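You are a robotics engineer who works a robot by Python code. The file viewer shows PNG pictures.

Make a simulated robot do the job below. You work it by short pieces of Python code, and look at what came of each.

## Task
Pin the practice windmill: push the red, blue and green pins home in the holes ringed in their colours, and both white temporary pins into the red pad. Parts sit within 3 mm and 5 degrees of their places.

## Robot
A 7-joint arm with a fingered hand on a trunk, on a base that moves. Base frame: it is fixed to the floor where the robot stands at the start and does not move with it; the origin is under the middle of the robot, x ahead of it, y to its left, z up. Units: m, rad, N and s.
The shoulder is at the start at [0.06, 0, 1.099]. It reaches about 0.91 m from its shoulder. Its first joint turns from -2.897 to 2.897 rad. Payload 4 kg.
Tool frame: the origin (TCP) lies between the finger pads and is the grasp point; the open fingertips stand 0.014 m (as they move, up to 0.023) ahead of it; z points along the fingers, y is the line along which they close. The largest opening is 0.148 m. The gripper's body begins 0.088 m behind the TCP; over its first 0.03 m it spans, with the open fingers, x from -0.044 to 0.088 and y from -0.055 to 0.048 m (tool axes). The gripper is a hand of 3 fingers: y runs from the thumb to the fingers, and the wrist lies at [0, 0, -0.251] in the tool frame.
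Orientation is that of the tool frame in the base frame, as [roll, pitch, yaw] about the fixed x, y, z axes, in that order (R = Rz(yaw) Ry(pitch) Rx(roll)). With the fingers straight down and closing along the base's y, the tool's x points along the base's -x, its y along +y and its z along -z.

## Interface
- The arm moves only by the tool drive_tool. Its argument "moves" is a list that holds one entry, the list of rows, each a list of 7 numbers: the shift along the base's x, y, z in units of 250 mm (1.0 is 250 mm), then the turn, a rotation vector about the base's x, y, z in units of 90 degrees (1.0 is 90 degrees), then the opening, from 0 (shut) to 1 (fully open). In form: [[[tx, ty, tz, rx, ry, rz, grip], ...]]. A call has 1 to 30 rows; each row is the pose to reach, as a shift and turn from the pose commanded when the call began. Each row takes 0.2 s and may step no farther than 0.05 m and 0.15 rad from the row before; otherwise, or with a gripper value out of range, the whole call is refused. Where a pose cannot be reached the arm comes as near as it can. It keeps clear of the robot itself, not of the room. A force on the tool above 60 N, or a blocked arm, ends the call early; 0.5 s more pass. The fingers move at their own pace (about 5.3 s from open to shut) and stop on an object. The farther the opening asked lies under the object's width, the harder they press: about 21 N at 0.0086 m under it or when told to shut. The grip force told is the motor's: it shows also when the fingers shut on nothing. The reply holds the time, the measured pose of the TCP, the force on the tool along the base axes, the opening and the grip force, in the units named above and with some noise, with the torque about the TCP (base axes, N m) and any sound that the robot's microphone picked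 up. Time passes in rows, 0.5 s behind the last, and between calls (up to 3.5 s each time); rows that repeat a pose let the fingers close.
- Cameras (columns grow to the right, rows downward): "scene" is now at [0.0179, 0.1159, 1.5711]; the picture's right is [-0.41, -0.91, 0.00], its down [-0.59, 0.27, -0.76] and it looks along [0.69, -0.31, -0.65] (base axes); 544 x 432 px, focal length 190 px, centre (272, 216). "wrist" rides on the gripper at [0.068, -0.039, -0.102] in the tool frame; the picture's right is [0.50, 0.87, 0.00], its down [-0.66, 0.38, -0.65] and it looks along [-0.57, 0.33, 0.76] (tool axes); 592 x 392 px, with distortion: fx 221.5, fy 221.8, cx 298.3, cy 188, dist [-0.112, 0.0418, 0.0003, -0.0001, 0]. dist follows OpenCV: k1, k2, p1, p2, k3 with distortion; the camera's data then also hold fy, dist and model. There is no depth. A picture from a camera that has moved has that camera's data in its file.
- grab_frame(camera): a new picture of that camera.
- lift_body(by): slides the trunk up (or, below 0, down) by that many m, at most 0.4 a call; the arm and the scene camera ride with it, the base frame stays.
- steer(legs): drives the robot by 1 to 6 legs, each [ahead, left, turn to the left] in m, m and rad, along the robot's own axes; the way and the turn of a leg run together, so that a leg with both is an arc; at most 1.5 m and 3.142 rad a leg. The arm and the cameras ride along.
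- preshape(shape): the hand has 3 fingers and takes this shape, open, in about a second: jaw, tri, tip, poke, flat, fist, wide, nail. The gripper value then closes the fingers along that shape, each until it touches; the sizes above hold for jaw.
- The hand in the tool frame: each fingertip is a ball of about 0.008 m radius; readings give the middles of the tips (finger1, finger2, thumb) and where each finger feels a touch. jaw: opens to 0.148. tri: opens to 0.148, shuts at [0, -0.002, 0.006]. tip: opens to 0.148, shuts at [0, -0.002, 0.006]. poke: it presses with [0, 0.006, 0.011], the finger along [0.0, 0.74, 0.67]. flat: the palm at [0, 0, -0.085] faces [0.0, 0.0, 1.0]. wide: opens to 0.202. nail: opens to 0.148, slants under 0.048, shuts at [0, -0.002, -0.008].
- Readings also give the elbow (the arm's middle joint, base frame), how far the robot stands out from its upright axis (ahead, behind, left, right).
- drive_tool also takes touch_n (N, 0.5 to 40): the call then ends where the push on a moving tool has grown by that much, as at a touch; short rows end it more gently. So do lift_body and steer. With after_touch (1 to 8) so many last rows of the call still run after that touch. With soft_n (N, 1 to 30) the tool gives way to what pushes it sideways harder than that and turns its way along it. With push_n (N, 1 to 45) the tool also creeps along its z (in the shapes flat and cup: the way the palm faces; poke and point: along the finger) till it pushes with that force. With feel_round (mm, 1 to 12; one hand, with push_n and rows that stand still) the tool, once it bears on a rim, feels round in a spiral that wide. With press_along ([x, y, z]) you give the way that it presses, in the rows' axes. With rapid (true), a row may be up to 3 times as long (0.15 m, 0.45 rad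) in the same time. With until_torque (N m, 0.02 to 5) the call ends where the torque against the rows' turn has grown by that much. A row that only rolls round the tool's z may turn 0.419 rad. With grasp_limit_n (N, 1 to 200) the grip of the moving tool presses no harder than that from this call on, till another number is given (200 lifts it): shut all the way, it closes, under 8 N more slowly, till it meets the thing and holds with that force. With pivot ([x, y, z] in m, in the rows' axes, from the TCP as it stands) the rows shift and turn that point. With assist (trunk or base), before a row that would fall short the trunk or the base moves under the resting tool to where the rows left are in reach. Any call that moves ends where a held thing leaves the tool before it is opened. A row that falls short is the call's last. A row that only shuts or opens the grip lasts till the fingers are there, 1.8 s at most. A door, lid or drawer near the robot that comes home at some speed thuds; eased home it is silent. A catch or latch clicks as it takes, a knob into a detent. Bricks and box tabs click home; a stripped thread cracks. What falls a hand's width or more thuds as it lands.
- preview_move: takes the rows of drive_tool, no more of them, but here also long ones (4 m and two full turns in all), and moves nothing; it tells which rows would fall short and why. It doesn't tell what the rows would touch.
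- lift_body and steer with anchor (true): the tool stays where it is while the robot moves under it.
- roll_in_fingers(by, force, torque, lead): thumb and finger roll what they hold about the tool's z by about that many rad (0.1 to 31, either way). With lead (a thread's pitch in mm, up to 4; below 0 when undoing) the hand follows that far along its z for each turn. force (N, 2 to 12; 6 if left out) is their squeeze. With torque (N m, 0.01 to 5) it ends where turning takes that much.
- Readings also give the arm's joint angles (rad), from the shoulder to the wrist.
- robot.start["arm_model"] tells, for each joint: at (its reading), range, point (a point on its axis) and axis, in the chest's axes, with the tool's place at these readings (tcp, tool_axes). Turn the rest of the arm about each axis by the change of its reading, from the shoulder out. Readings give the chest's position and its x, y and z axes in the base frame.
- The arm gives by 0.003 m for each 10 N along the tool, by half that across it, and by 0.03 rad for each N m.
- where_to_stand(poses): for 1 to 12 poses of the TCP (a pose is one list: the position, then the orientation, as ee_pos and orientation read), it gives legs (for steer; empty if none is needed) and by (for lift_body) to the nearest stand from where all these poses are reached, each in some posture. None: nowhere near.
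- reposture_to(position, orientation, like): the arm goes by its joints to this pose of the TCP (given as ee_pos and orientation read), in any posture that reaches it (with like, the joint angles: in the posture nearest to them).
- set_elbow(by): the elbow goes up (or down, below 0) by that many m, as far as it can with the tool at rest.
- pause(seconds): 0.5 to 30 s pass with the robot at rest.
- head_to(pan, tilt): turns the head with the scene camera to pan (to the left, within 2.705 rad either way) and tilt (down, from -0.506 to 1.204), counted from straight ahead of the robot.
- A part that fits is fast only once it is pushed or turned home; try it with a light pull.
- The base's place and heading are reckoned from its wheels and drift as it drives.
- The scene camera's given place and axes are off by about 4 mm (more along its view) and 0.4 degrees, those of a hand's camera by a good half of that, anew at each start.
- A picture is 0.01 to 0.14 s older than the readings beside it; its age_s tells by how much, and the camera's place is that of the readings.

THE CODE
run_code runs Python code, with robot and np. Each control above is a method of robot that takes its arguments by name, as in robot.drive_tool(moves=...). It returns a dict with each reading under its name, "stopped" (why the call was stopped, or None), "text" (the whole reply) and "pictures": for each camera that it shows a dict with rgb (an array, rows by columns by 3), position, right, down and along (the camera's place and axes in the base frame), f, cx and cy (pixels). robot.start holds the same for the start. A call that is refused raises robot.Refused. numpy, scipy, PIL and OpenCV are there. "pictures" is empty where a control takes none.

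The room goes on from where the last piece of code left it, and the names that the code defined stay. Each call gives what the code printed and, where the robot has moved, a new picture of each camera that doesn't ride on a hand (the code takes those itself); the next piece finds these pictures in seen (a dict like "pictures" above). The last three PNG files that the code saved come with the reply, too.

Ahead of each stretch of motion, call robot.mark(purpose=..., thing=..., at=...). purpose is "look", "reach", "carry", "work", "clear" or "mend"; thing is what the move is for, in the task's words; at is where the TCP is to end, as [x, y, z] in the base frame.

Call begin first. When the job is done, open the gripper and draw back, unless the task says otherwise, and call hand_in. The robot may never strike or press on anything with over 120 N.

Request:
begin()

```text
The code runs in /workdir/runs/start0.
clock: 0.0
ee_pos: [0.4074, -0.0156, 1.1629]
orientation: [3.142, 0.001, 3.141]
contact_force: [-0.5, -0.5, -0.7]
torque: [-0.03, 0.01, 0.03]
opening: 0.1483
gripper_force: 0.1
shape: jaw
fingertips: [[0.0708, 0.0409, 0.0062], [-0.0706, 0.0412, 0.0062], [-0.0001, -0.0819, 0.0058]]
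joint angles: [-0.003, -0.038, -0.045, 1.792, -0.002, 1.388, -1.613]
elbow: [0.0846, -0.0014, 1.4363]
trunk travel left (down, up): [-0.534, 0.056]
robot x, y, heading: [-0.0027, -0.0045, -0.005]
stands out: [0.49, 0.285, 0.308, 0.261]
chest position: [0.0003, 0.0005, 1.0985]
chest axes: [[1.0, 0.0, 0.0], [0.0, 1.0, -0.0001], [0.0, 0.0001, 1.0]]
head pan, tilt: [-0.424, 0.71]
at 0 s; pictures: scene
```

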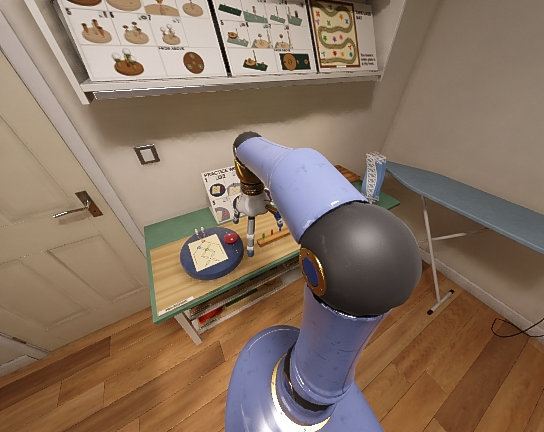

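```python
from PIL import Image
import json
print({k:(v if k not in('pictures',) else None) for k,v in robot.start.items()})
def save(p,name,crop=None,scale=2):
    im=Image.fromarray(np.asarray(p['rgb']).astype(np.uint8))
    if crop: im=im.crop(crop)
    im=im.resize((int(im.width*scale),int(im.height*scale)),Image.LANCZOS)
    im.save(name)
s=robot.grab_frame(camera='scene'); w=robot.grab_frame(camera='wrist')
print(s.keys()); 
S=s['pictures']['scene']; W=w['pictures']['wrist']
print({k:v for k,v in W.items() if k!='rgb'})
print({k:v for k,v in S.items() if k!='rgb'})
save(S,'s.png',(130,140,410,330),4); save(W,'w.png',None,2)
```

```text
{'stopped': None, 'text': 'clock: 0.0\nee_pos: [0.4074, -0.0156, 1.1629]\norientation: [3.142, 0.001, 3.141]\ncontact_force: [-0.5, -0.5, -0.7]\ntorque: [-0.03, 0.01, 0.03]\nopening: 0.1483\ngripper_force: 0.1\nshape: jaw\nfingertips: [[0.0708, 0.0409, 0.0062], [-0.0706, 0.0412, 0.0062], [-0.0001, -0.0819, 0.0058]]\njoint angles: [-0.003, -0.038, -0.045, 1.792, -0.002, 1.388, -1.613]\nelbow: [0.0846, -0.0014, 1.4363]\ntrunk travel left (down, up): [-0.534, 0.056]\nrobot x, y, heading: [-0.0027, -0.0045, -0.005]\nstands out: [0.49, 0.285, 0.308, 0.261]\nchest position: [0.0003, 0.0005, 1.0985]\nchest axes: [[1.0, 0.0, 0.0], [0.0, 1.0, -0.0001], [0.0, 0.0001, 1.0]]\nhead pan, tilt: [-0.424, 0.71]', 'clock': 0.0, 'ee_pos': [0.4074, -0.0156, 1.1629], 'orientation': [3.142, 0.001, 3.141], 'contact_force': [-0.5, -0.5, -0.7], 'torque': [-0.03, 0.01, 0.03], 'opening': 0.1483, 'gripper_force': 0.1, 'shape': 'jaw', 'fingertips': [[0.0708, 0.0409, 0.0062], [-0.0706, 0.0412, 0.0062], [-0.0001, -0.0819, 0.0058]], 'joint angles': [-0.003, -0.038, -0.045, 1.792, -0.002, 1.388, -1.613], 'elbow': [0.0846, -0.0014, 1.4363], 'trunk travel left (down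, up)': [-0.534, 0.056], 'robot x, y, heading': [-0.0027, -0.0045, -0.005], 'stands out': [0.49, 0.285, 0.308, 0.261], 'chest position': [0.0003, 0.0005, 1.0985], 'chest axes': [[1.0, 0.0, 0.0], [0.0, 1.0, -0.0001], [0.0, 0.0001, 1.0]], 'head pan, tilt': [-0.424, 0.71], 'pictures': None, 'arm_model': {'at': [-0.00314, -0.03857, -0.04608, 1.79176, -0.00192, 1.38823, -1.61338], 'range': [[-2.86234, 2.86234], [-1.46608, 2.05949], [-2.56563, 2.56563], [0.03491, 2.56563], [-2.86234, 2.86234], [-2.00713, 2.00713], [-3.00197, 3.00197]], 'point': [[0.06, -0.0001, -0.1617], [0.06, -0.0001, 0.0002], [0.0561, -0.0001, 0.1011], [0.0835, -0.0017, 0.338], [0.1918, -0.0064, 0.3551], [0.4078, -0.0156, 0.3151], [0.4078, -0.0155, 0.2451]], 'axis': [[0.0, 0.0001, -1.0], [-0.0031, 1.0, 0.0001], [-0.0385, -0.0002, 0.9993], [0.0428, 0.9991, 0.0018], [0.9825, -0.0418, -0.1815], [0.0425, 0.9991, 0.0], [0.0, 0.0, -1.0]], 'slides': [False, False, False, False, False, False, False], 'tcp': [0.4078, -0.0155, 0.0645], 'tool_axes': [[-1.0, -0.0001, 0.0], [-0.0001, 1.0, 0.0], [0.0, 0.0, -1.0]]}}
dict_keys(['stopped', 'text', 'taken', 'pictures'])
{'position': array([ 0.3392, -0.0537,  1.2641]), 'right': array([-0.5014,  0.8653, -0.0009]), 'down': array([0.6548, 0.3799, 0.6535]), 'along': array([ 0.5657,  0.3271, -0.757 ]), 'f': 221.5, 'cx': 298.3, 'cy': 188.0, 'fy': 221.8, 'dist': array([-1.12e-01,  4.18e-02,  3.00e-04, -1.00e-04,  0.00e+00]), 'model': 'radial', 'age_s': 0.035}
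{'position': array([0.0179, 0.1159, 1.5711]), 'right': array([-4.120e-01, -9.112e-01,  1.000e-04]), 'down': array([-0.5941,  0.2686, -0.7582]), 'along': array([ 0.6908, -0.3124, -0.652 ]), 'f': 189.8, 'cx': 272.0, 'cy': 216.0, 'age_s': 0.044}
at 0 s; pictures: s.png, w.png
```

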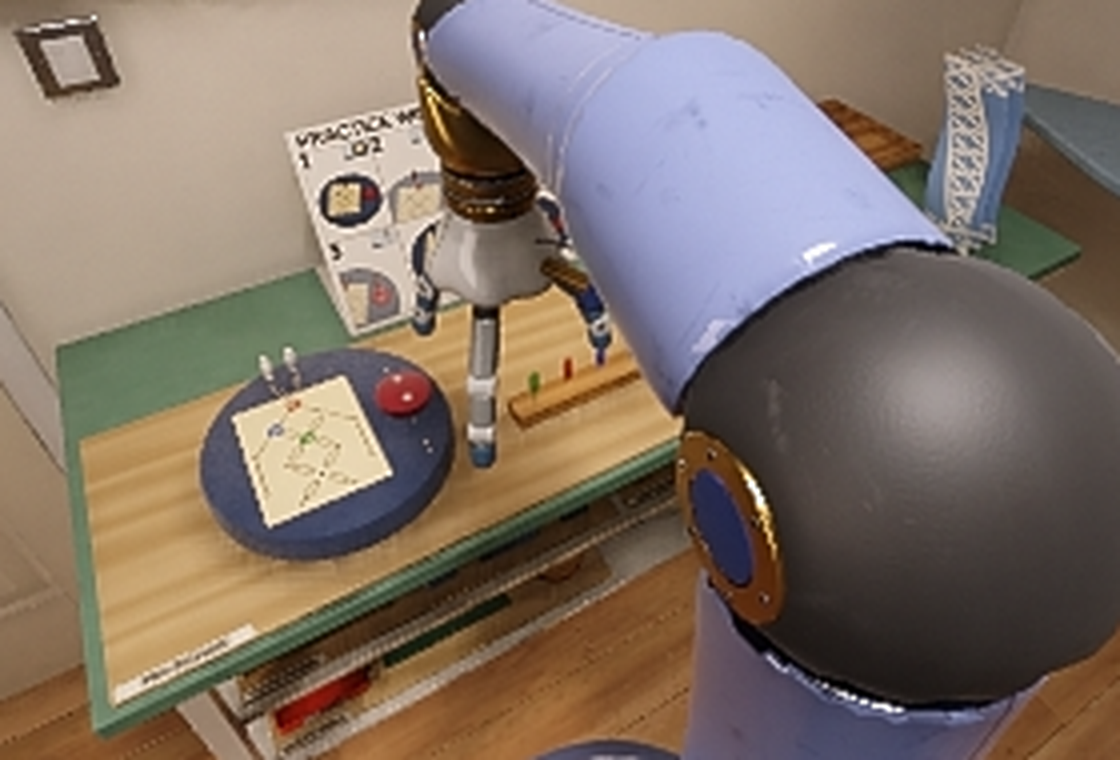

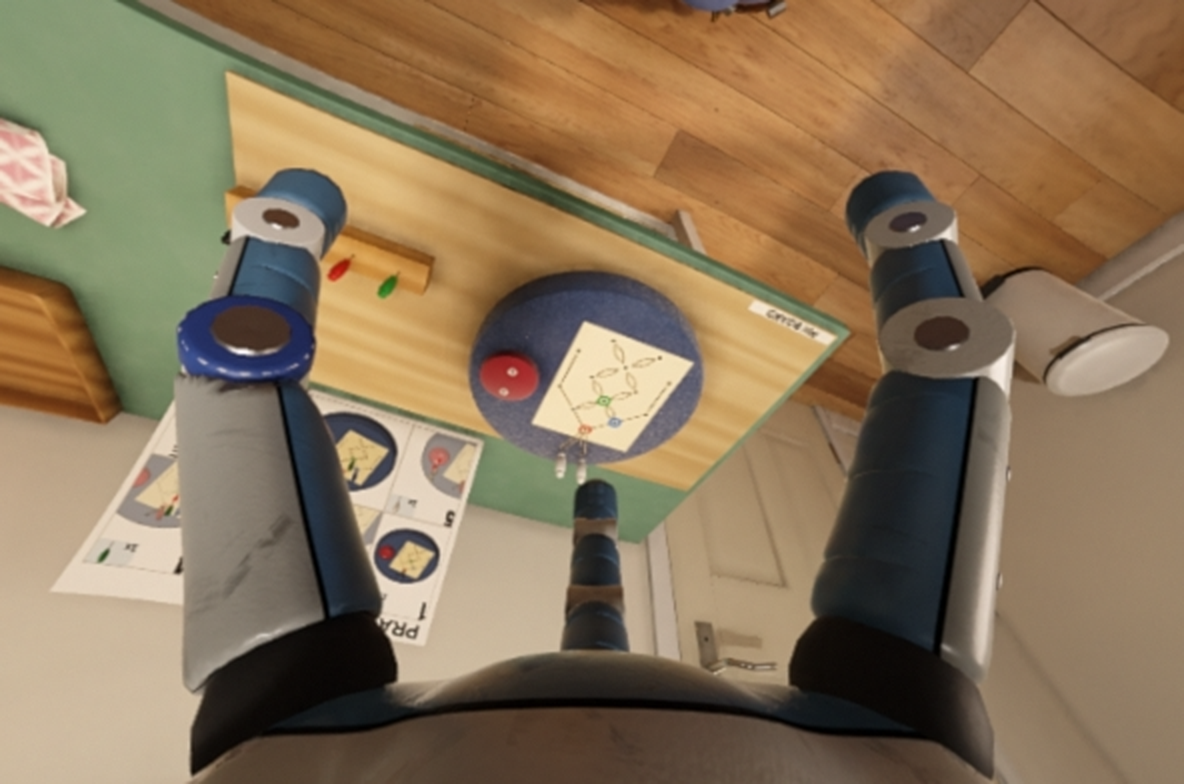

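```python
import cv2
from scipy.spatial.transform import Rotation as Rot
def ray(p,u,v):
    if 'dist' in p:
        K=np.array([[p['f'],0,p['cx']],[0,p['fy'],p['cy']],[0,0,1.]])
        xy=cv2.undistortPointsIter(np.array([[[u,v]]],float),K,np.array(p['dist']),None,None,(3,100,1e-9))[0,0]
    else: xy=np.array([(u-p['cx'])/p['f'],(v-p['cy'])/p['f']])
    d=xy[0]*np.array(p['right'])+xy[1]*np.array(p['down'])+np.array(p['along'])
    return np.array(p['position']),d/np.linalg.norm(d)
def proj(p,X):
    X=np.atleast_2d(X)-np.array(p['position'])
    c=np.stack([X@p['right'],X@p['down'],X@p['along']],1)
    x=c[:,0]/c[:,2]; y=c[:,1]/c[:,2]
    if 'dist' in p:
        k1,k2,p1,p2,k3=p['dist']; r2=x*x+y*y; q=1+k1*r2+k2*r2**2+k3*r2**3
        x,y=x*q+2*p1*x*y+p2*(r2+2*x*x), y*q+p1*(r2+2*y*y)+2*p2*x*y
    return np.stack([p['cx']+p['f']*x,p['cy']+p.get('fy',p['f'])*y],1).squeeze()
def tri(obs):
    A=np.zeros((3,3));b=np.zeros(3);rs=[]
    for p,u,v in obs:
        o,d=ray(p,u,v);M=np.eye(3)-np.outer(d,d);A+=M;b+=M@o;rs.append((o,M))
    X=np.linalg.solve(A,b)
    return X,[round(float(np.linalg.norm(M@(X-o))*1000),2) for o,M in rs]
def onz(p,u,v,z):
    o,d=ray(p,u,v); return o+d*(z-o[2])/d[2]
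from PIL import ImageDraw
def zoom(p,name,box,scale=8,grid=10,marks=None,rgb=None):
    a=np.asarray(p['rgb'] if rgb is None else rgb).astype(np.uint8)
    im=Image.fromarray(a).crop(box); im=im.resize((im.width*scale,im.height*scale),Image.BICUBIC)
    d=ImageDraw.Draw(im)
    for u in range((box[0]//grid+1)*grid,box[2],grid):
        x=(u-box[0]+.5)*scale; d.line([x,0,x,8],fill='yellow'); d.text((x+2,8),str(u),fill='yellow')
    for v in range((box[1]//grid+1)*grid,box[3],grid):
        y=(v-box[1]+.5)*scale; d.line([0,y,8,y],fill='yellow'); d.text((10,y-4),str(v),fill='yellow')
    if marks is not None:
        for (u,v) in np.atleast_2d(marks):
            x=(u-box[0]+.5)*scale;y=(v-box[1]+.5)*scale
            d.line([x-5,y,x+5,y],fill='cyan');d.line([x,y-5,x,y+5],fill='cyan')
    im.save(name)
def avg(cam,n=6):
    ps=[robot.grab_frame(camera=cam)['pictures'][cam] for i in range(n)]
    p=dict(ps[-1]); p['rgb']=np.mean([np.asarray(q['rgb'],float) for q in ps],0)
    for k in('position','right','down','along'): p[k]=np.mean([q[k] for q in ps],0)
    return p
S0=avg('scene'); W0=avg('wrist')
zoom(S0,'s.png',(175,215,295,285),10); zoom(W0,'w.png',(225,125,365,250),8)
im=Image.fromarray(W0['rgb'].astype(np.uint8)).crop((20,185,250,330)).rotate(180).resize((1150,725),Image.BICUBIC); im.save('c.png')
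print(robot.grab_frame(camera='wrist')['text'])
```

```text
taken
at 0 s; pictures: s.png, w.png, c.png
```

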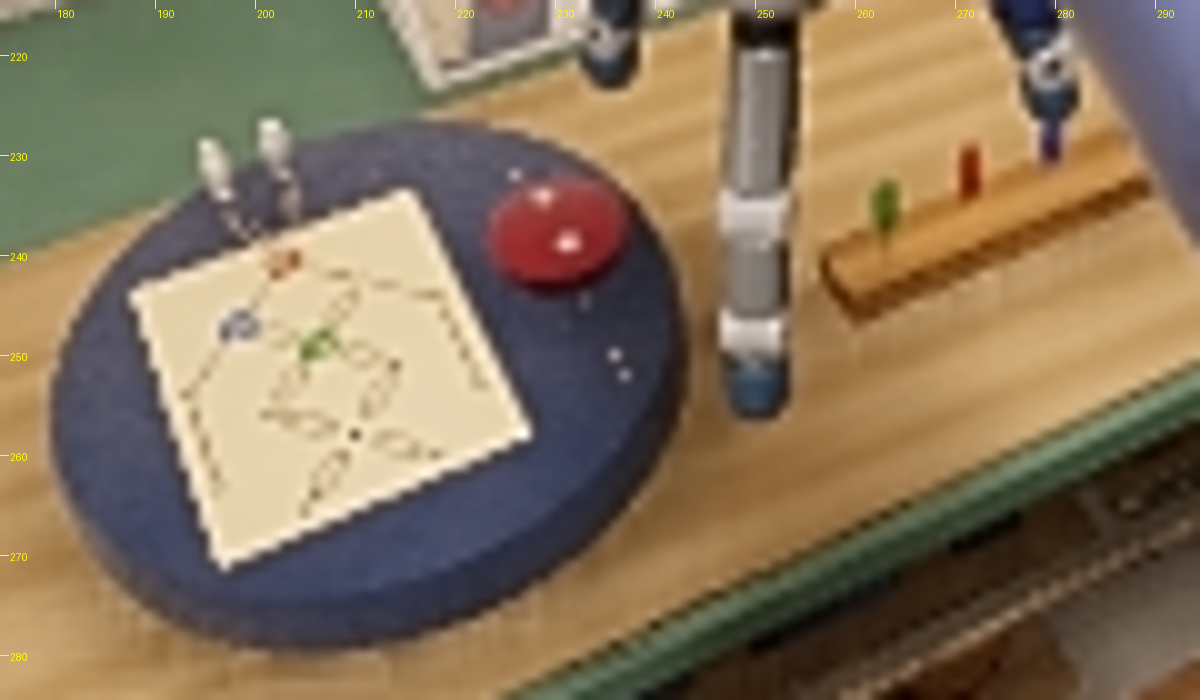

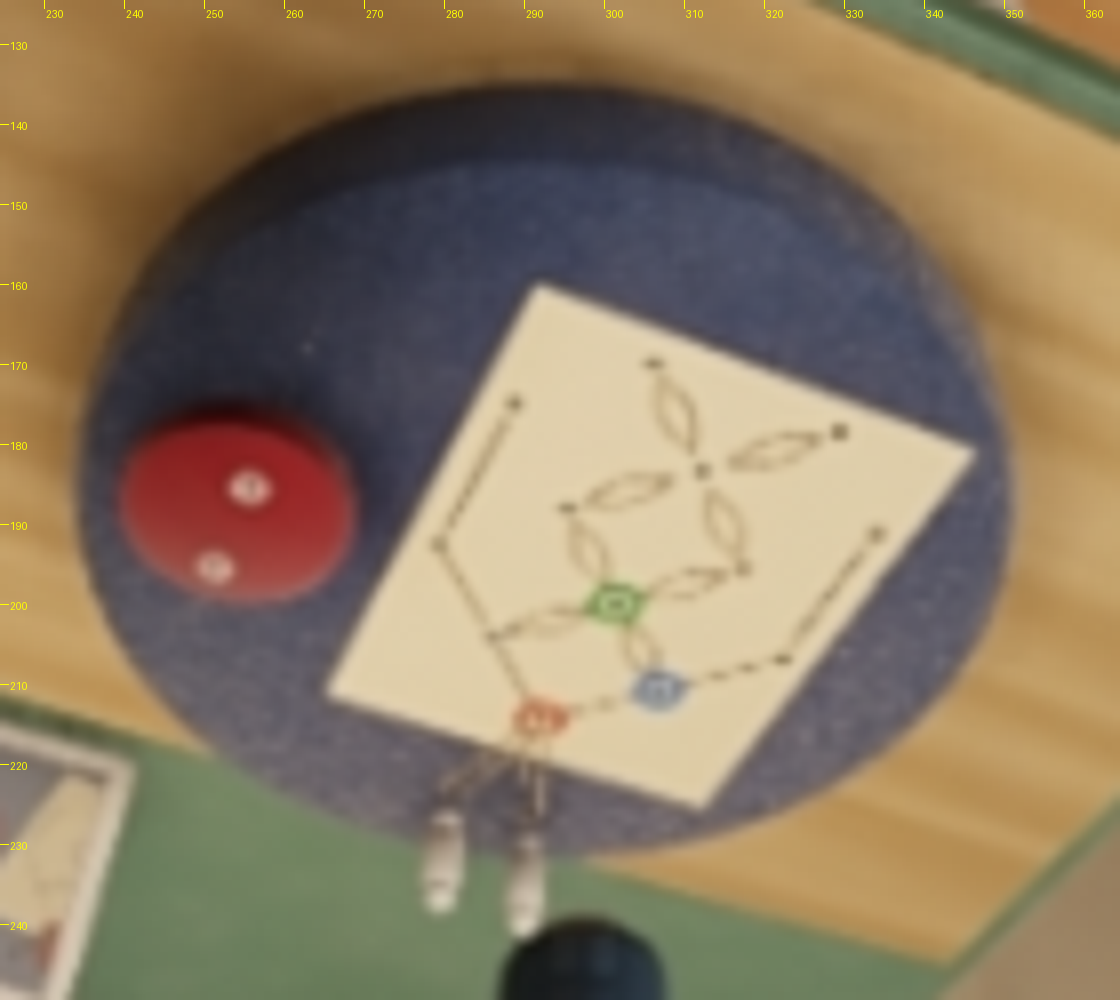

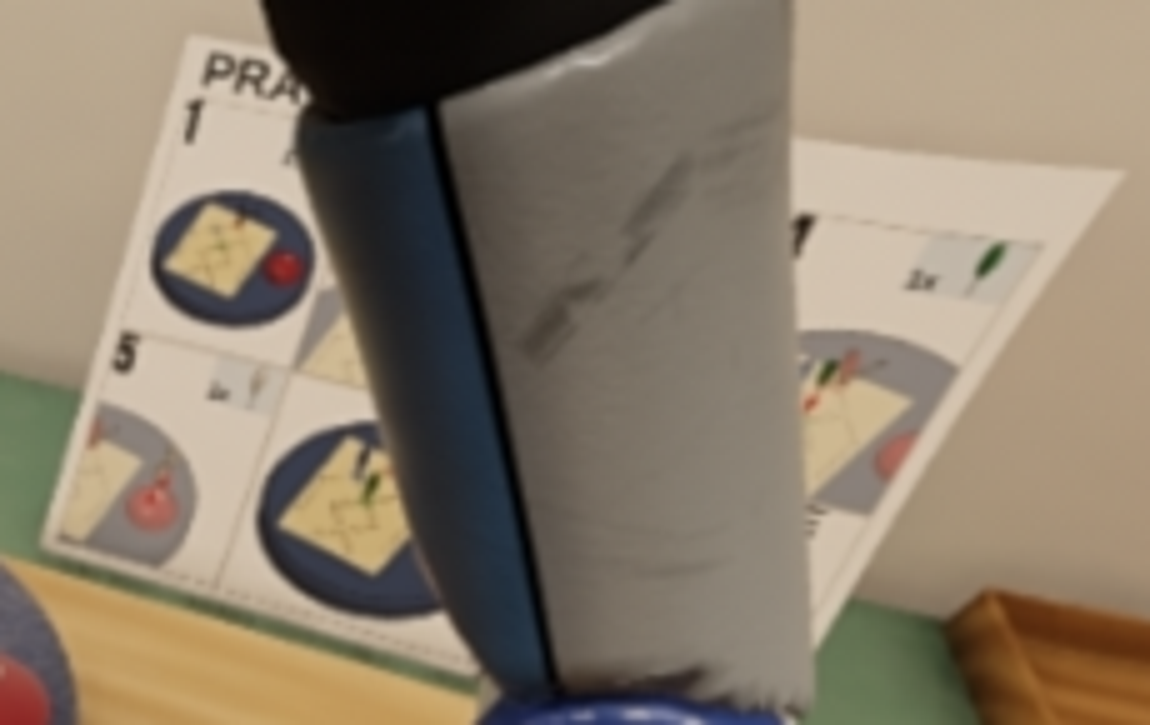

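```python
pts={'red ring':((203,240.8),(292,214.3)),'blue ring':((198.3,247),(306.7,210.7)),'green ring':((206.2,248.8),(301.3,199.8)),
'c1':((187.2,243.7),(312.5,225.5)),'c2':((215.3,233),(265,211.2)),'c3':((227.8,257.9),(291.6,159.7)),'c4':((196.6,271.7),(346.6,181)),
'pad1':((231.3,238.7),(255.7,185.4)),'pad2':((228.8,234),(251.3,195.4)),'w1top':((195.3,229),(290,240.5)),'w2top':((201.4,226.7),(279.5,238))}
for k,(a,b) in pts.items():
    X,e=tri([(S0,*a),(W0,*b)]); print(k,X.round(4),e)
zoom(W0,'w.png',(100,80,230,160),8)
zoom(S0,'s.png',(195,155,265,230),12)
```

```text
red ring [0.7617 0.1684 0.8334] [3.93, 3.93]
blue ring [0.7253 0.1958 0.8366] [4.44, 4.44]
green ring [0.6973 0.1616 0.8361] [4.95, 4.95]
c1 [0.7709 0.2441 0.837 ] [3.97, 3.97]
c2 [0.8005 0.099  0.8237] [4.85, 4.85]
c3 [0.5962 0.0771 0.8399] [5.82, 5.82]
c4 [0.5776 0.2209 0.8453] [3.96, 3.96]
pad1 [0.7016 0.0326 0.8477] [4.46, 4.46]
pad2 [0.7408 0.036  0.846 ] [4.68, 4.68]
w1top [0.8061 0.1879 0.8882] [2.55, 2.55]
w2top [0.8115 0.157  0.8875] [2.51, 2.51]
at 0 s; pictures: w.png, s.png
```

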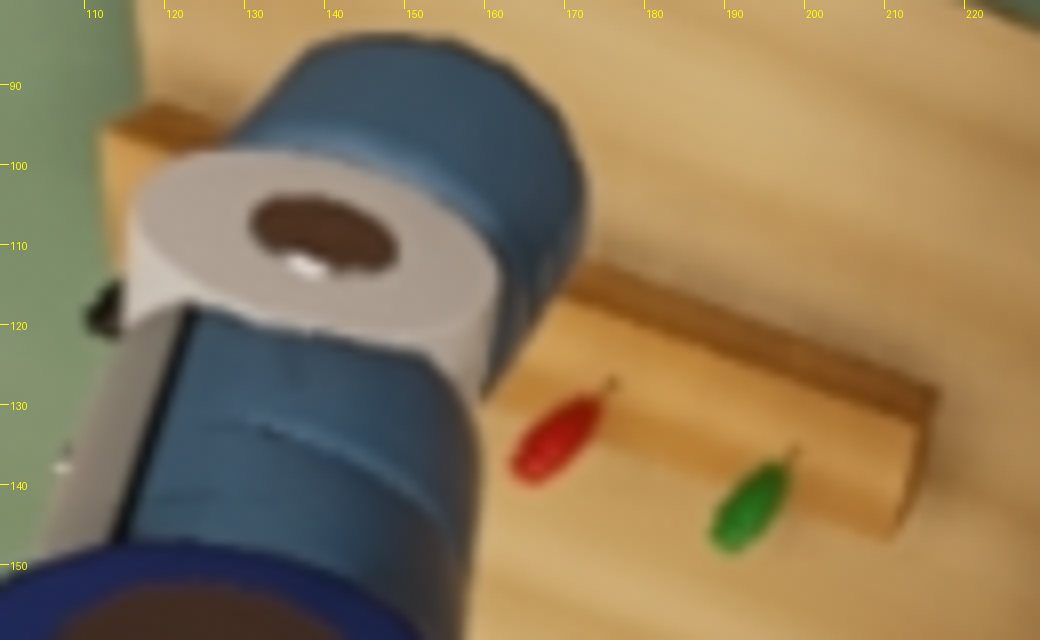

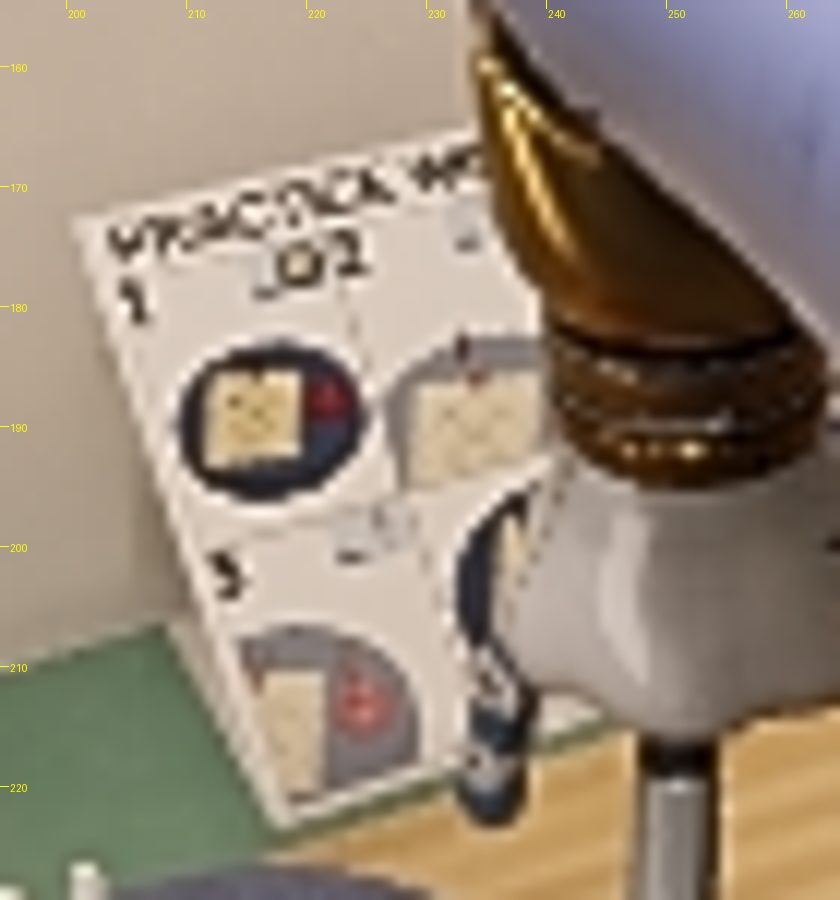

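```python
for k,(a,b) in {'green':((263,235),(193.3,142.7)),'red':((271.4,231.5),(169,134.5)),'tablecorner':((154,322),(425,166)),'matcorner':((158,316),(417,168)),'legfoot':((197,343),(341,106))}.items():
    X,e=tri([(S0,*a),(W0,*b)]); print(k,X.round(4),e)
for uv in[(100,12),(250,85),(425,166)]: print(onz(W0,*uv,0.79).round(3))
for uv in[(197,343),(200,333),(300,278),(275,325)]: print(onz(S0,*uv,0.0).round(3),onz(S0,*uv,0.2).round(3))
def ori(th): return [np.pi,0,np.pi+np.radians(th)]
poses=[[0.66,-0.16,0.86]+ori(0),[0.66,-0.22,0.86]+ori(-10),[0.66,-0.1,0.86]+ori(-10),[0.76,0.168,0.86]+ori(25),[0.81,0.19,0.86]+ori(-10),[0.81,0.19,0.96]+ori(-10),[0.70,0.03,0.87]+ori(-10)]
print(robot.where_to_stand(poses=poses))
zoom(S0,'s.png',(140,260,340,400),6,grid=20)
zoom(W0,'w.png',(280,0,460,180),6,grid=20)
```

```text
green [ 0.6686 -0.1331  0.8353] [7.42, 7.42]
red [ 0.6535 -0.1766  0.8605] [7.9, 7.9]
tablecorner [0.4567 0.4045 0.7964] [4.11, 4.11]
matcorner [0.473  0.3901 0.7973] [4.71, 4.71]
legfoot [ 0.6357  0.4175 -0.0325] [16.91, 16.91]
[ 0.516 -0.354  0.79 ]
[ 0.501 -0.075  0.79 ]
[0.455 0.407 0.79 ]
[0.636 0.424 0.   ] [0.557 0.385 0.2  ]
[0.693 0.395 0.   ] [0.607 0.359 0.2  ]
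[ 0.779 -0.511  0.   ] [ 0.682 -0.431  0.2  ]
[ 0.514 -0.133  0.   ] [ 0.451 -0.102  0.2  ]
{'stopped': None, 'text': 'legs: [[0.225, 0.15, 0.0]]\nby: 0.0', 'legs': [[0.225, 0.15, 0.0]], 'by': 0.0, 'pictures': {}}
at 0 s; pictures: scene, s.png, w.png
```

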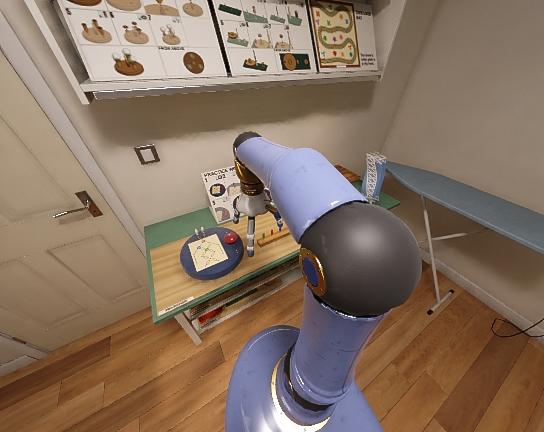

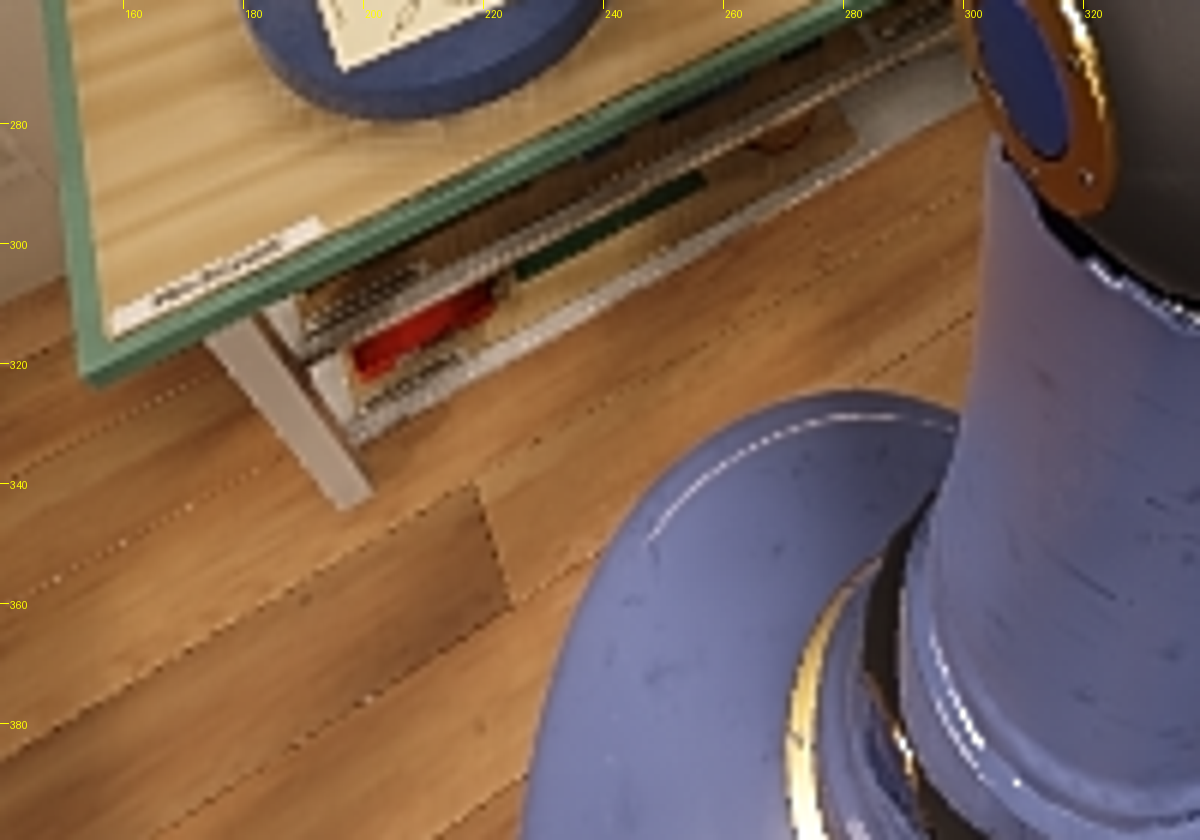

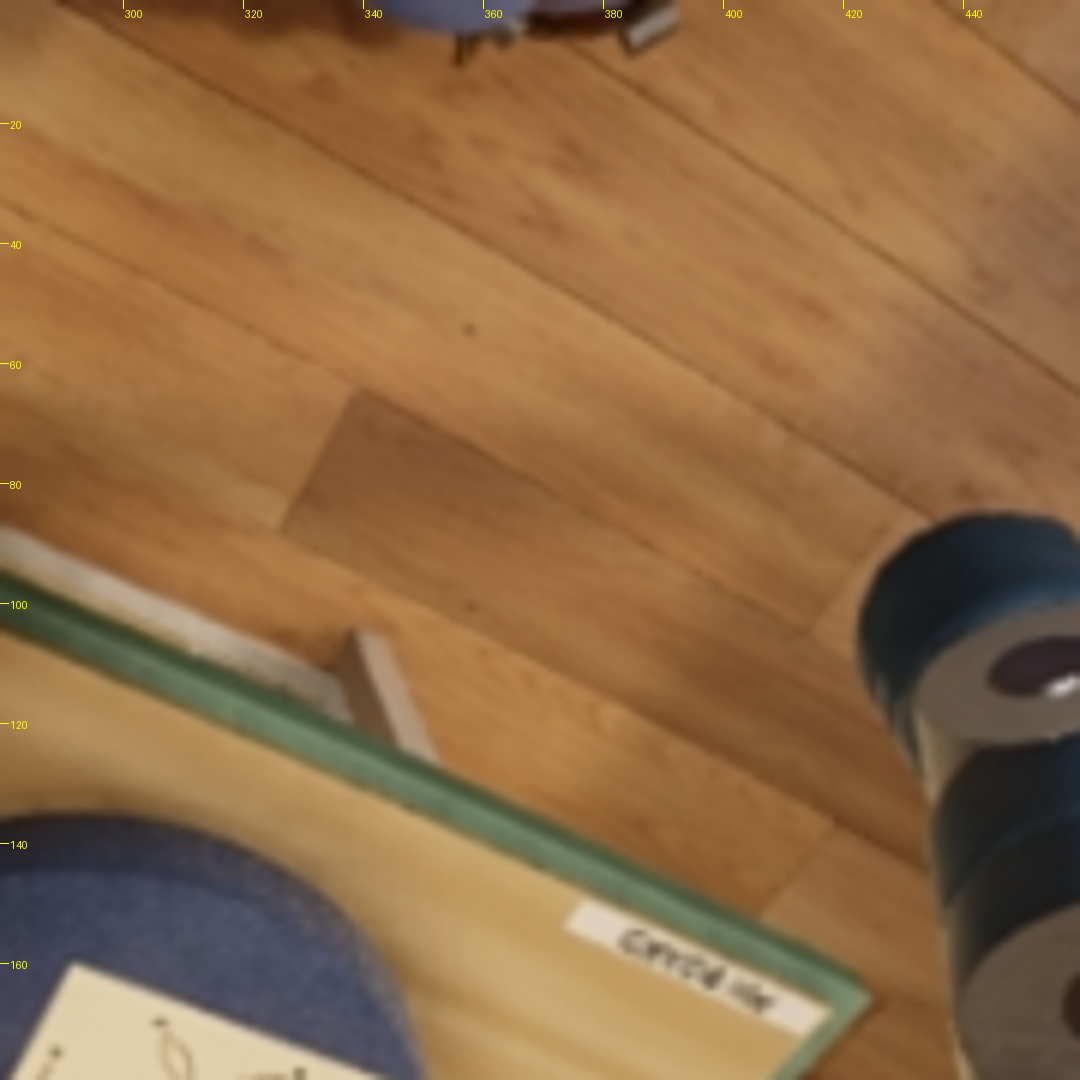

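```python
from scipy.optimize import least_squares
AM=robot.start['arm_model']
def fk(q):
    R=np.eye(3);t=np.zeros(3)
    for i in range(7):
        a=np.array(AM['axis'][i]);a=a/np.linalg.norm(a);p=np.array(AM['point'][i]);Ri=Rot.from_rotvec(a*(q[i]-AM['at'][i])).as_matrix()
        t=t+R@(p-Ri@p);R=R@Ri
    return R@np.array(AM['tcp'])+t,R@np.array(AM['tool_axes']).T
def Rth(th): return Rot.from_euler('xyz',ori(th)).as_matrix()
lo,hi=np.array(AM['range']).T
def ik(p,R,q0):
    f=lambda q:np.r_[fk(q)[0]-p,0.3*Rot.from_matrix(fk(q)[1]@R.T).as_rotvec(),1e-3*(q-q0),0.02*q[2]]
    r=least_squares(f,q0,bounds=(lo,hi));return r.x,np.linalg.norm(r.fun[:6])
for base in([0.2,0.05],[0.225,0.05],[0.225,0.15]):
    print(base)
    for P in poses:
        q,e=ik(np.array(P[:3])-[base[0],base[1],1.0985],Rot.from_euler('xyz',P[3:]).as_matrix(),np.array(AM['at']))
        print(P[:3],q.round(2),round(e,4))
for z in(0.2,0.3,0.4): print([onz(S0,*uv,z).round(3) for uv in[(228,385),(240,355),(255,335),(280,324)]])
```

```text
[0.2, 0.05]
[0.66, -0.16, 0.86] [ 0.48  0.64 -0.    1.87 -0.    0.64 -2.05] 0.0
[0.66, -0.22, 0.86] [ 0.59  0.7  -0.    1.73  0.    0.71 -1.99] 0.0
[0.66, -0.1, 0.86] [ 0.36  0.59 -0.    1.96  0.    0.59 -1.76] 0.0
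[0.76, 0.168, 0.86] [-0.23  0.77  0.    1.59 -0.    0.78 -1.77] 0.0
[0.81, 0.19, 0.86] [-0.25  0.91 -0.    1.31  0.    0.92 -1.15] 0.0
[0.81, 0.19, 0.96] [-0.25  0.77 -0.    1.25 -0.    1.13 -1.15] 0.0
[0.7, 0.03, 0.87] [ 0.05  0.59 -0.    1.91  0.    0.64 -1.44] 0.0
[0.225, 0.05]
[0.66, -0.16, 0.86] [ 0.51  0.59 -0.    1.95 -0.    0.6  -2.08] 0.0
[0.66, -0.22, 0.86] [ 0.62  0.66 -0.    1.82  0.    0.66 -2.02] 0.0
[0.66, -0.1, 0.86] [ 0.38  0.54 -0.    2.05  0.    0.55 -1.78] 0.0
[0.76, 0.168, 0.86] [-0.24  0.71  0.    1.7  -0.    0.72 -1.76] 0.0
[0.81, 0.19, 0.86] [-0.26  0.84 -0.    1.44  0.    0.85 -1.14] 0.0
[0.81, 0.19, 0.96] [-0.26  0.69 -0.    1.38 -0.    1.07 -1.14] 0.0
[0.7, 0.03, 0.87] [ 0.05  0.54 -0.    2.01  0.    0.59 -1.44] 0.0
[0.225, 0.15]
[0.66, -0.16, 0.86] [ 0.69  0.71 -0.    1.72 -0.    0.72 -2.26] 0.0
[0.66, -0.22, 0.86] [ 0.78  0.8  -0.    1.53  0.    0.81 -2.18] 0.0
[0.66, -0.1, 0.86] [ 0.59  0.63 -0.    1.87  0.    0.64 -1.98] 0.0
[0.76, 0.168, 0.86] [-0.04  0.68  0.    1.77 -0.    0.69 -1.97] 0.0
[0.81, 0.19, 0.86] [-0.08  0.8  -0.    1.53  0.    0.81 -1.32] 0.0
[0.81, 0.19, 0.96] [-0.08  0.64 -0.    1.47  0.    1.03 -1.32] 0.0
[0.7, 0.03, 0.87] [ 0.28  0.57 -0.    1.94  0.    0.62 -1.68] 0.0
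[array([0.284, 0.258, 0.2  ]), array([0.387, 0.159, 0.2  ]), array([0.45, 0.04, 0.2 ]), array([ 0.442, -0.135,  0.2  ])]
[array([0.264, 0.248, 0.3  ]), array([0.36 , 0.156, 0.3  ]), array([0.418, 0.046, 0.3  ]), array([ 0.411, -0.116,  0.3  ])]
[array([0.245, 0.238, 0.4  ]), array([0.333, 0.153, 0.4  ]), array([0.387, 0.051, 0.4  ]), array([ 0.38 , -0.098,  0.4  ])]
at 0 s; pictures: none, as the robot has not moved
```

```python
robot.mark(purpose='reach',thing='red pin',at=[0.597,-0.016,1.163])
r=robot.steer(legs=[[0.19,0,0]]); print(r['text'])
S1=avg('scene'); W1=avg('wrist'); save(W1,'w.png')
```

```text
clock: 2.1
ee_pos: [0.5987, -0.0147, 1.1618]
orientation: [3.142, 0.001, 3.141]
contact_force: [0.1, -0.6, 0.2]
torque: [0.0, -0.02, 0.01]
opening: 0.1483
gripper_force: 0.1
shape: jaw
fingertips: [[0.0708, 0.0409, 0.0062], [-0.0706, 0.0412, 0.0062], [-0.0001, -0.0819, 0.0058]]
joint angles: [-0.003, -0.038, -0.045, 1.792, -0.002, 1.388, -1.613]
elbow: [0.2751, -0.0044, 1.4362]
trunk travel left (down, up): [-0.534, 0.056]
robot x, y, heading: [0.1904, -0.0023, -0.001]
stands out: [0.491, 0.316, 0.308, 0.263]
chest position: [0.1899, -0.0003, 1.0976]
chest axes: [[1.0, -0.0003, -0.0004], [0.0003, 1.0, -0.0001], [0.0004, 0.0001, 1.0]]
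head pan, tilt: [-0.424, 0.71]
at 2 s; pictures: scene, w.png
```

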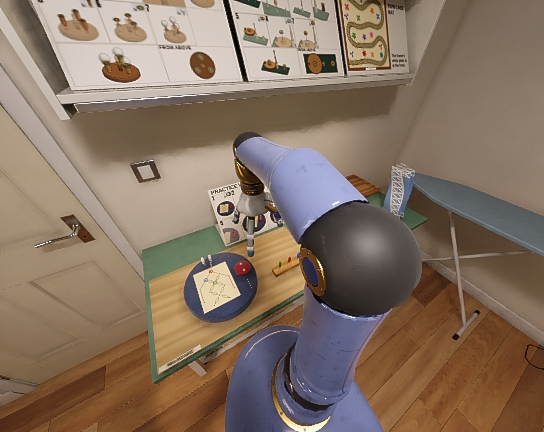

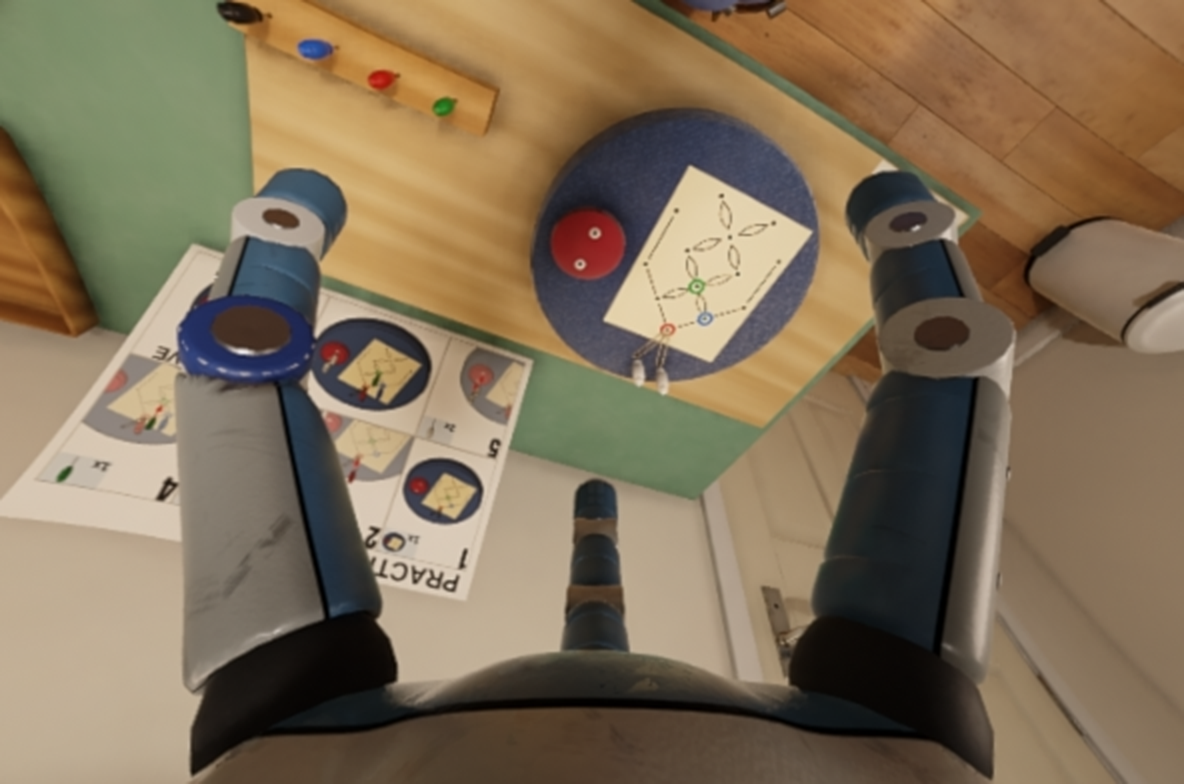

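```python
zoom(W1,'w.png',(100,0,260,75),8); zoom(W1,'w2.png',(265,75,415,205),8); zoom(S1,'s.png',(180,240,305,325),10)
ps=[robot.grab_frame(camera='wrist')['pictures']['wrist'] for i in range(4)]
for p in ps: print(p['position'],p['along'],p['right'])
```

```text
[ 0.5282 -0.0534  1.2654] [ 0.5655  0.327  -0.7571] [-0.4997  0.8662  0.0009]
[ 0.5282 -0.0534  1.2654] [ 0.5655  0.327  -0.7571] [-0.4997  0.8662  0.0009]
[ 0.5282 -0.0534  1.2654] [ 0.5655  0.327  -0.7571] [-0.4997  0.8662  0.0009]
[ 0.5282 -0.0534  1.2654] [ 0.5655  0.327  -0.7571] [-0.4997  0.8662  0.0009]
at 2 s; pictures: w.png, w2.png, s.png
```

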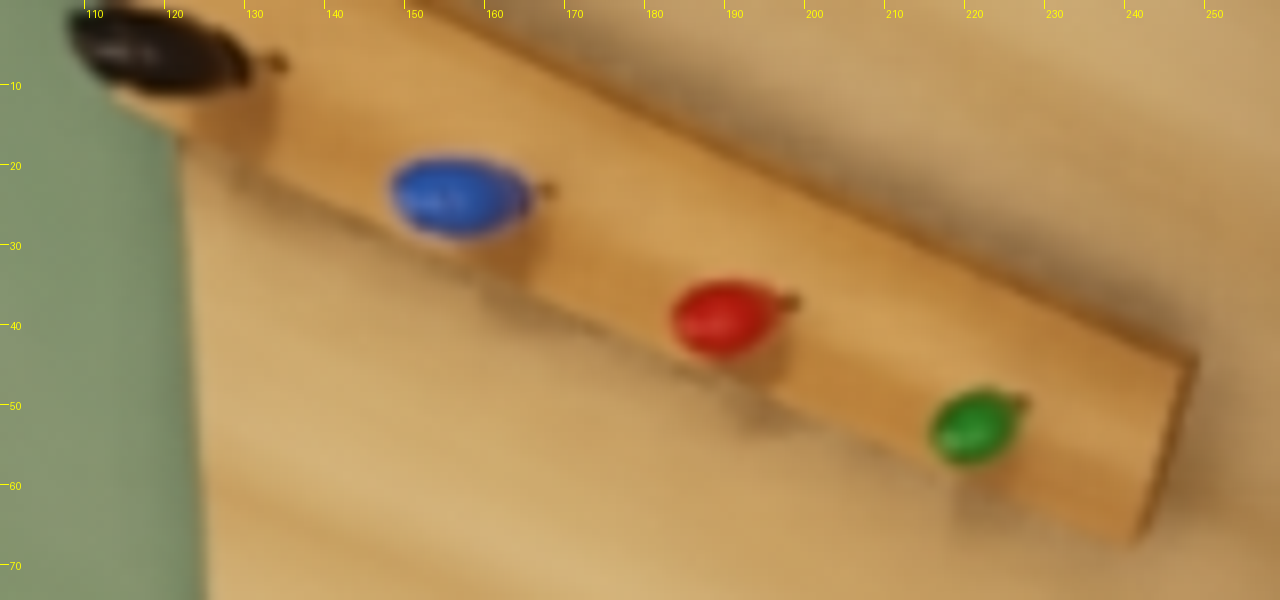

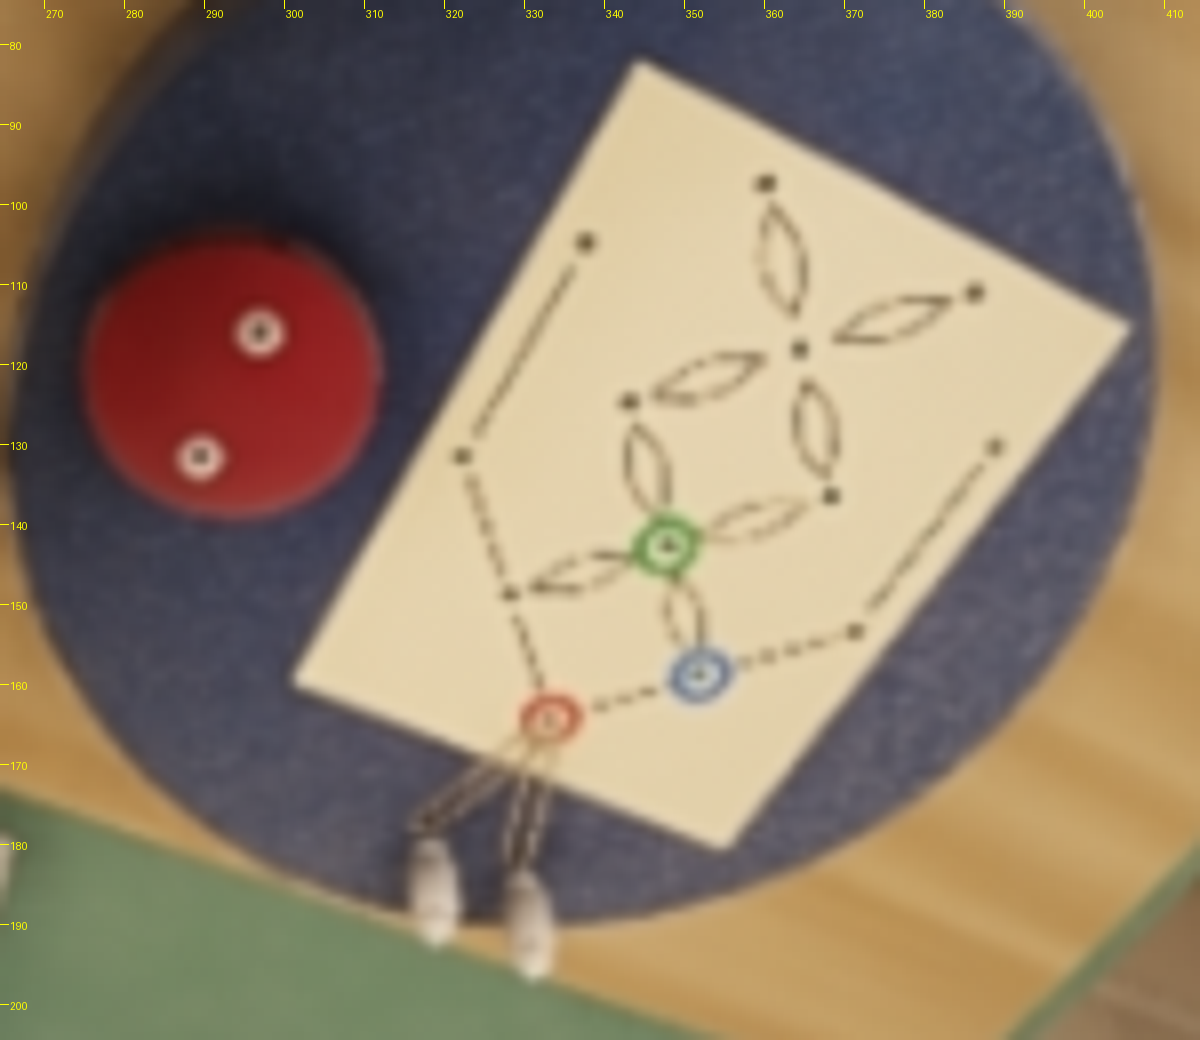

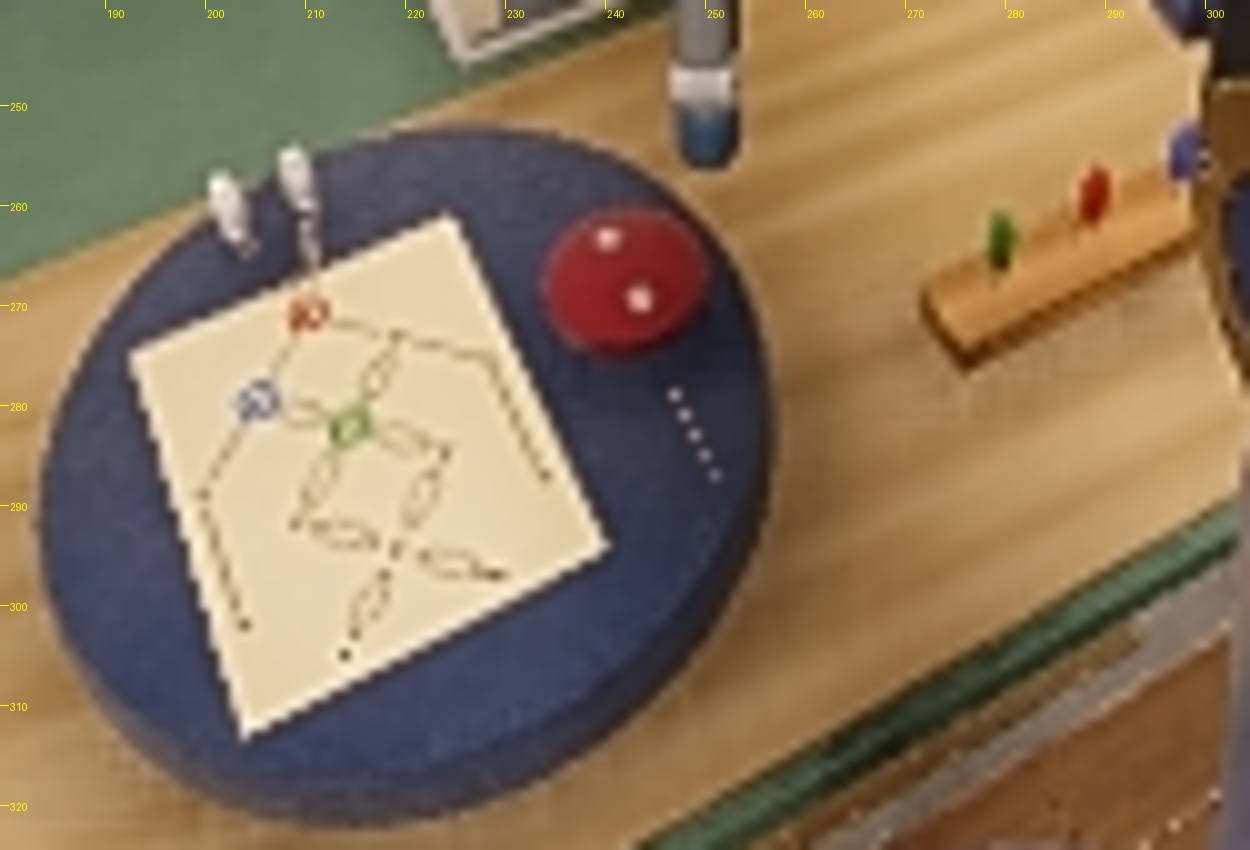

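```python
P2={'redhead':((169,134.5),(189.8,39.2)),'redhole':((176,127.3),(198.4,37.1)),'greenhead':((193.3,142.7),(221.3,52.7)),'greenhole':((198.8,136),(227,49.8)),
'R':((292,214.3),(333.3,164.3)),'B':((306.7,210.7),(351.9,158.7)),'G':((301.3,199.8),(347.9,142.5)),'pad1':((255.7,185.4),(296.9,116)),'pad2':((251.3,195.4),(289.5,131.4)),
'c1':((312.5,225.5),(355.2,180.8)),'c2':((265,211.2),(300.6,160)),'c3':((291.6,159.7),(344.1,81.7)),'c4':((346.6,181),(406,115.2)),'w1top':((290,241),(331.3,196.5)),'w2top':((279.5,238),(319,192.3))}
for k,(a,b) in P2.items():
    X,e=tri([(W0,*a),(W1,*b)]); print(k,X.round(4),e)
print(r['joint angles'], fk(np.array(r['joint angles'])))
```

```text
redhead [ 0.6445 -0.1818  0.8662] [0.59, 0.59]
redhole [ 0.644  -0.1808  0.8335] [0.05, 0.05]
greenhead [ 0.6396 -0.1321  0.8649] [0.27, 0.27]
greenhole [ 0.6385 -0.1307  0.8361] [0.12, 0.12]
R [0.7331 0.155  0.8575] [0.6, 0.6]
B [0.6994 0.1809 0.8593] [0.51, 0.51]
G [0.672  0.1481 0.8596] [0.64, 0.64]
pad1 [0.6683 0.0247 0.8799] [0.21, 0.21]
pad2 [0.7014 0.0275 0.8809] [0.22, 0.22]
c1 [0.7458 0.2288 0.8568] [0.54, 0.54]
c2 [0.7615 0.0872 0.8549] [0.3, 0.3]
c3 [0.5791 0.0685 0.8587] [0.5, 0.5]
c4 [0.5655 0.2093 0.8597] [0.47, 0.47]
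w1top [0.7799 0.1759 0.9081] [0.51, 0.51]
w2top [0.7843 0.1463 0.9065] [0.52, 0.52]
[-0.003, -0.038, -0.045, 1.792, -0.002, 1.388, -1.613] (array([ 0.40784205, -0.01518974,  0.06422456]), array([[-9.99999608e-01, -6.74295874e-04, -5.83036259e-04],
       [-6.74225216e-04,  9.99999770e-01, -1.21377838e-04],
       [ 5.83117970e-04, -1.20984692e-04, -9.99999823e-01]]))
at 2 s; pictures: none, as the robot has not moved
```

```python
r1=r
CMD={'p':np.array([0.5978,-0.0153,1.1627]),'R':Rth(0),'g':1.0}
LOG=[]
def brief(r):
    for k in('clock','stopped','ee_pos','orientation','contact_force','torque','opening','gripper_force','fingertips','joint angles','chest position'): print(k,r.get(k),end=' | ')
    known=('clock','ee_pos','orientation','contact_force','torque','opening','gripper_force','shape','fingertips','joint angles','elbow','trunk travel','robot x','stands out','chest','head pan')
    print('\n'+'\n'.join(l for l in r['text'].split('\n') if not l.startswith(known)))
def rows_from(path):
    return [list(map(float,np.r_[(p-CMD['p'])/0.25,Rot.from_matrix(R@CMD['R'].T).as_rotvec()/(np.pi/2),g])) for p,R,g in path]
def run(path,**kw):
    r=robot.drive_tool(moves=[rows_from(path)],**kw)
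    CMD.update(p=np.array(path[-1][0],float),R=path[-1][1],g=path[-1][2]); LOG.append((dict(CMD),r)); brief(r); return r
def line(p,R=None,g=None,n=8,ease=True,hold=0,gramp=False):
    R=CMD['R'] if R is None else R; g=CMD['g'] if g is None else g; p=np.array(p,float)
    rv=Rot.from_matrix(R@CMD['R'].T).as_rotvec(); out=[]
    for i in range(1,n+1):
        s=i/n; s=(1-np.cos(np.pi*s))/2 if ease else s
        out.append((CMD['p']+s*(p-CMD['p']),Rot.from_rotvec(s*rv).as_matrix()@CMD['R'],g))
    return out+[out[-1]]*hold
V={}
def view(name,r):
    p=robot.grab_frame(camera='wrist')['pictures']['wrist']; p=dict(p); p['r']=r; p['cmd']=dict(CMD); V[name]=p; return p
W1['r']=r1; W1['cmd']=dict(CMD); V['W1']=W1
robot.mark(purpose='reach',thing='red pin',at=[0.646,-0.181,0.87])
r=run(line([0.646,-0.181,0.99],Rth(35),0.036/0.148,n=18))
W2=view('W2',r); save(W2,'w.png')
print(r['pictures'].keys())
```

```text
clock 6.0 | stopped None | ee_pos [0.6452, -0.1831, 0.9896] | orientation [3.138, -0.002, -2.533] | contact_force [0.9, -0.9, -0.4] | torque [-0.01, -0.01, 0.0] | opening 0.0368 | gripper_force 0.1 | fingertips [[0.0215, 0.0123, 0.0053], [-0.022, 0.0128, 0.0058], [0.0008, -0.0259, 0.0057]] | joint angles [0.305, 0.365, -0.154, 1.834, 0.068, 0.951, -2.667] | chest position [0.1895, -0.0004, 1.0976] | 
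joints allow a turn about the tool's z of: [6.283, -0.349]
dict_keys([])
at 6 s; pictures: scene, w.png
```

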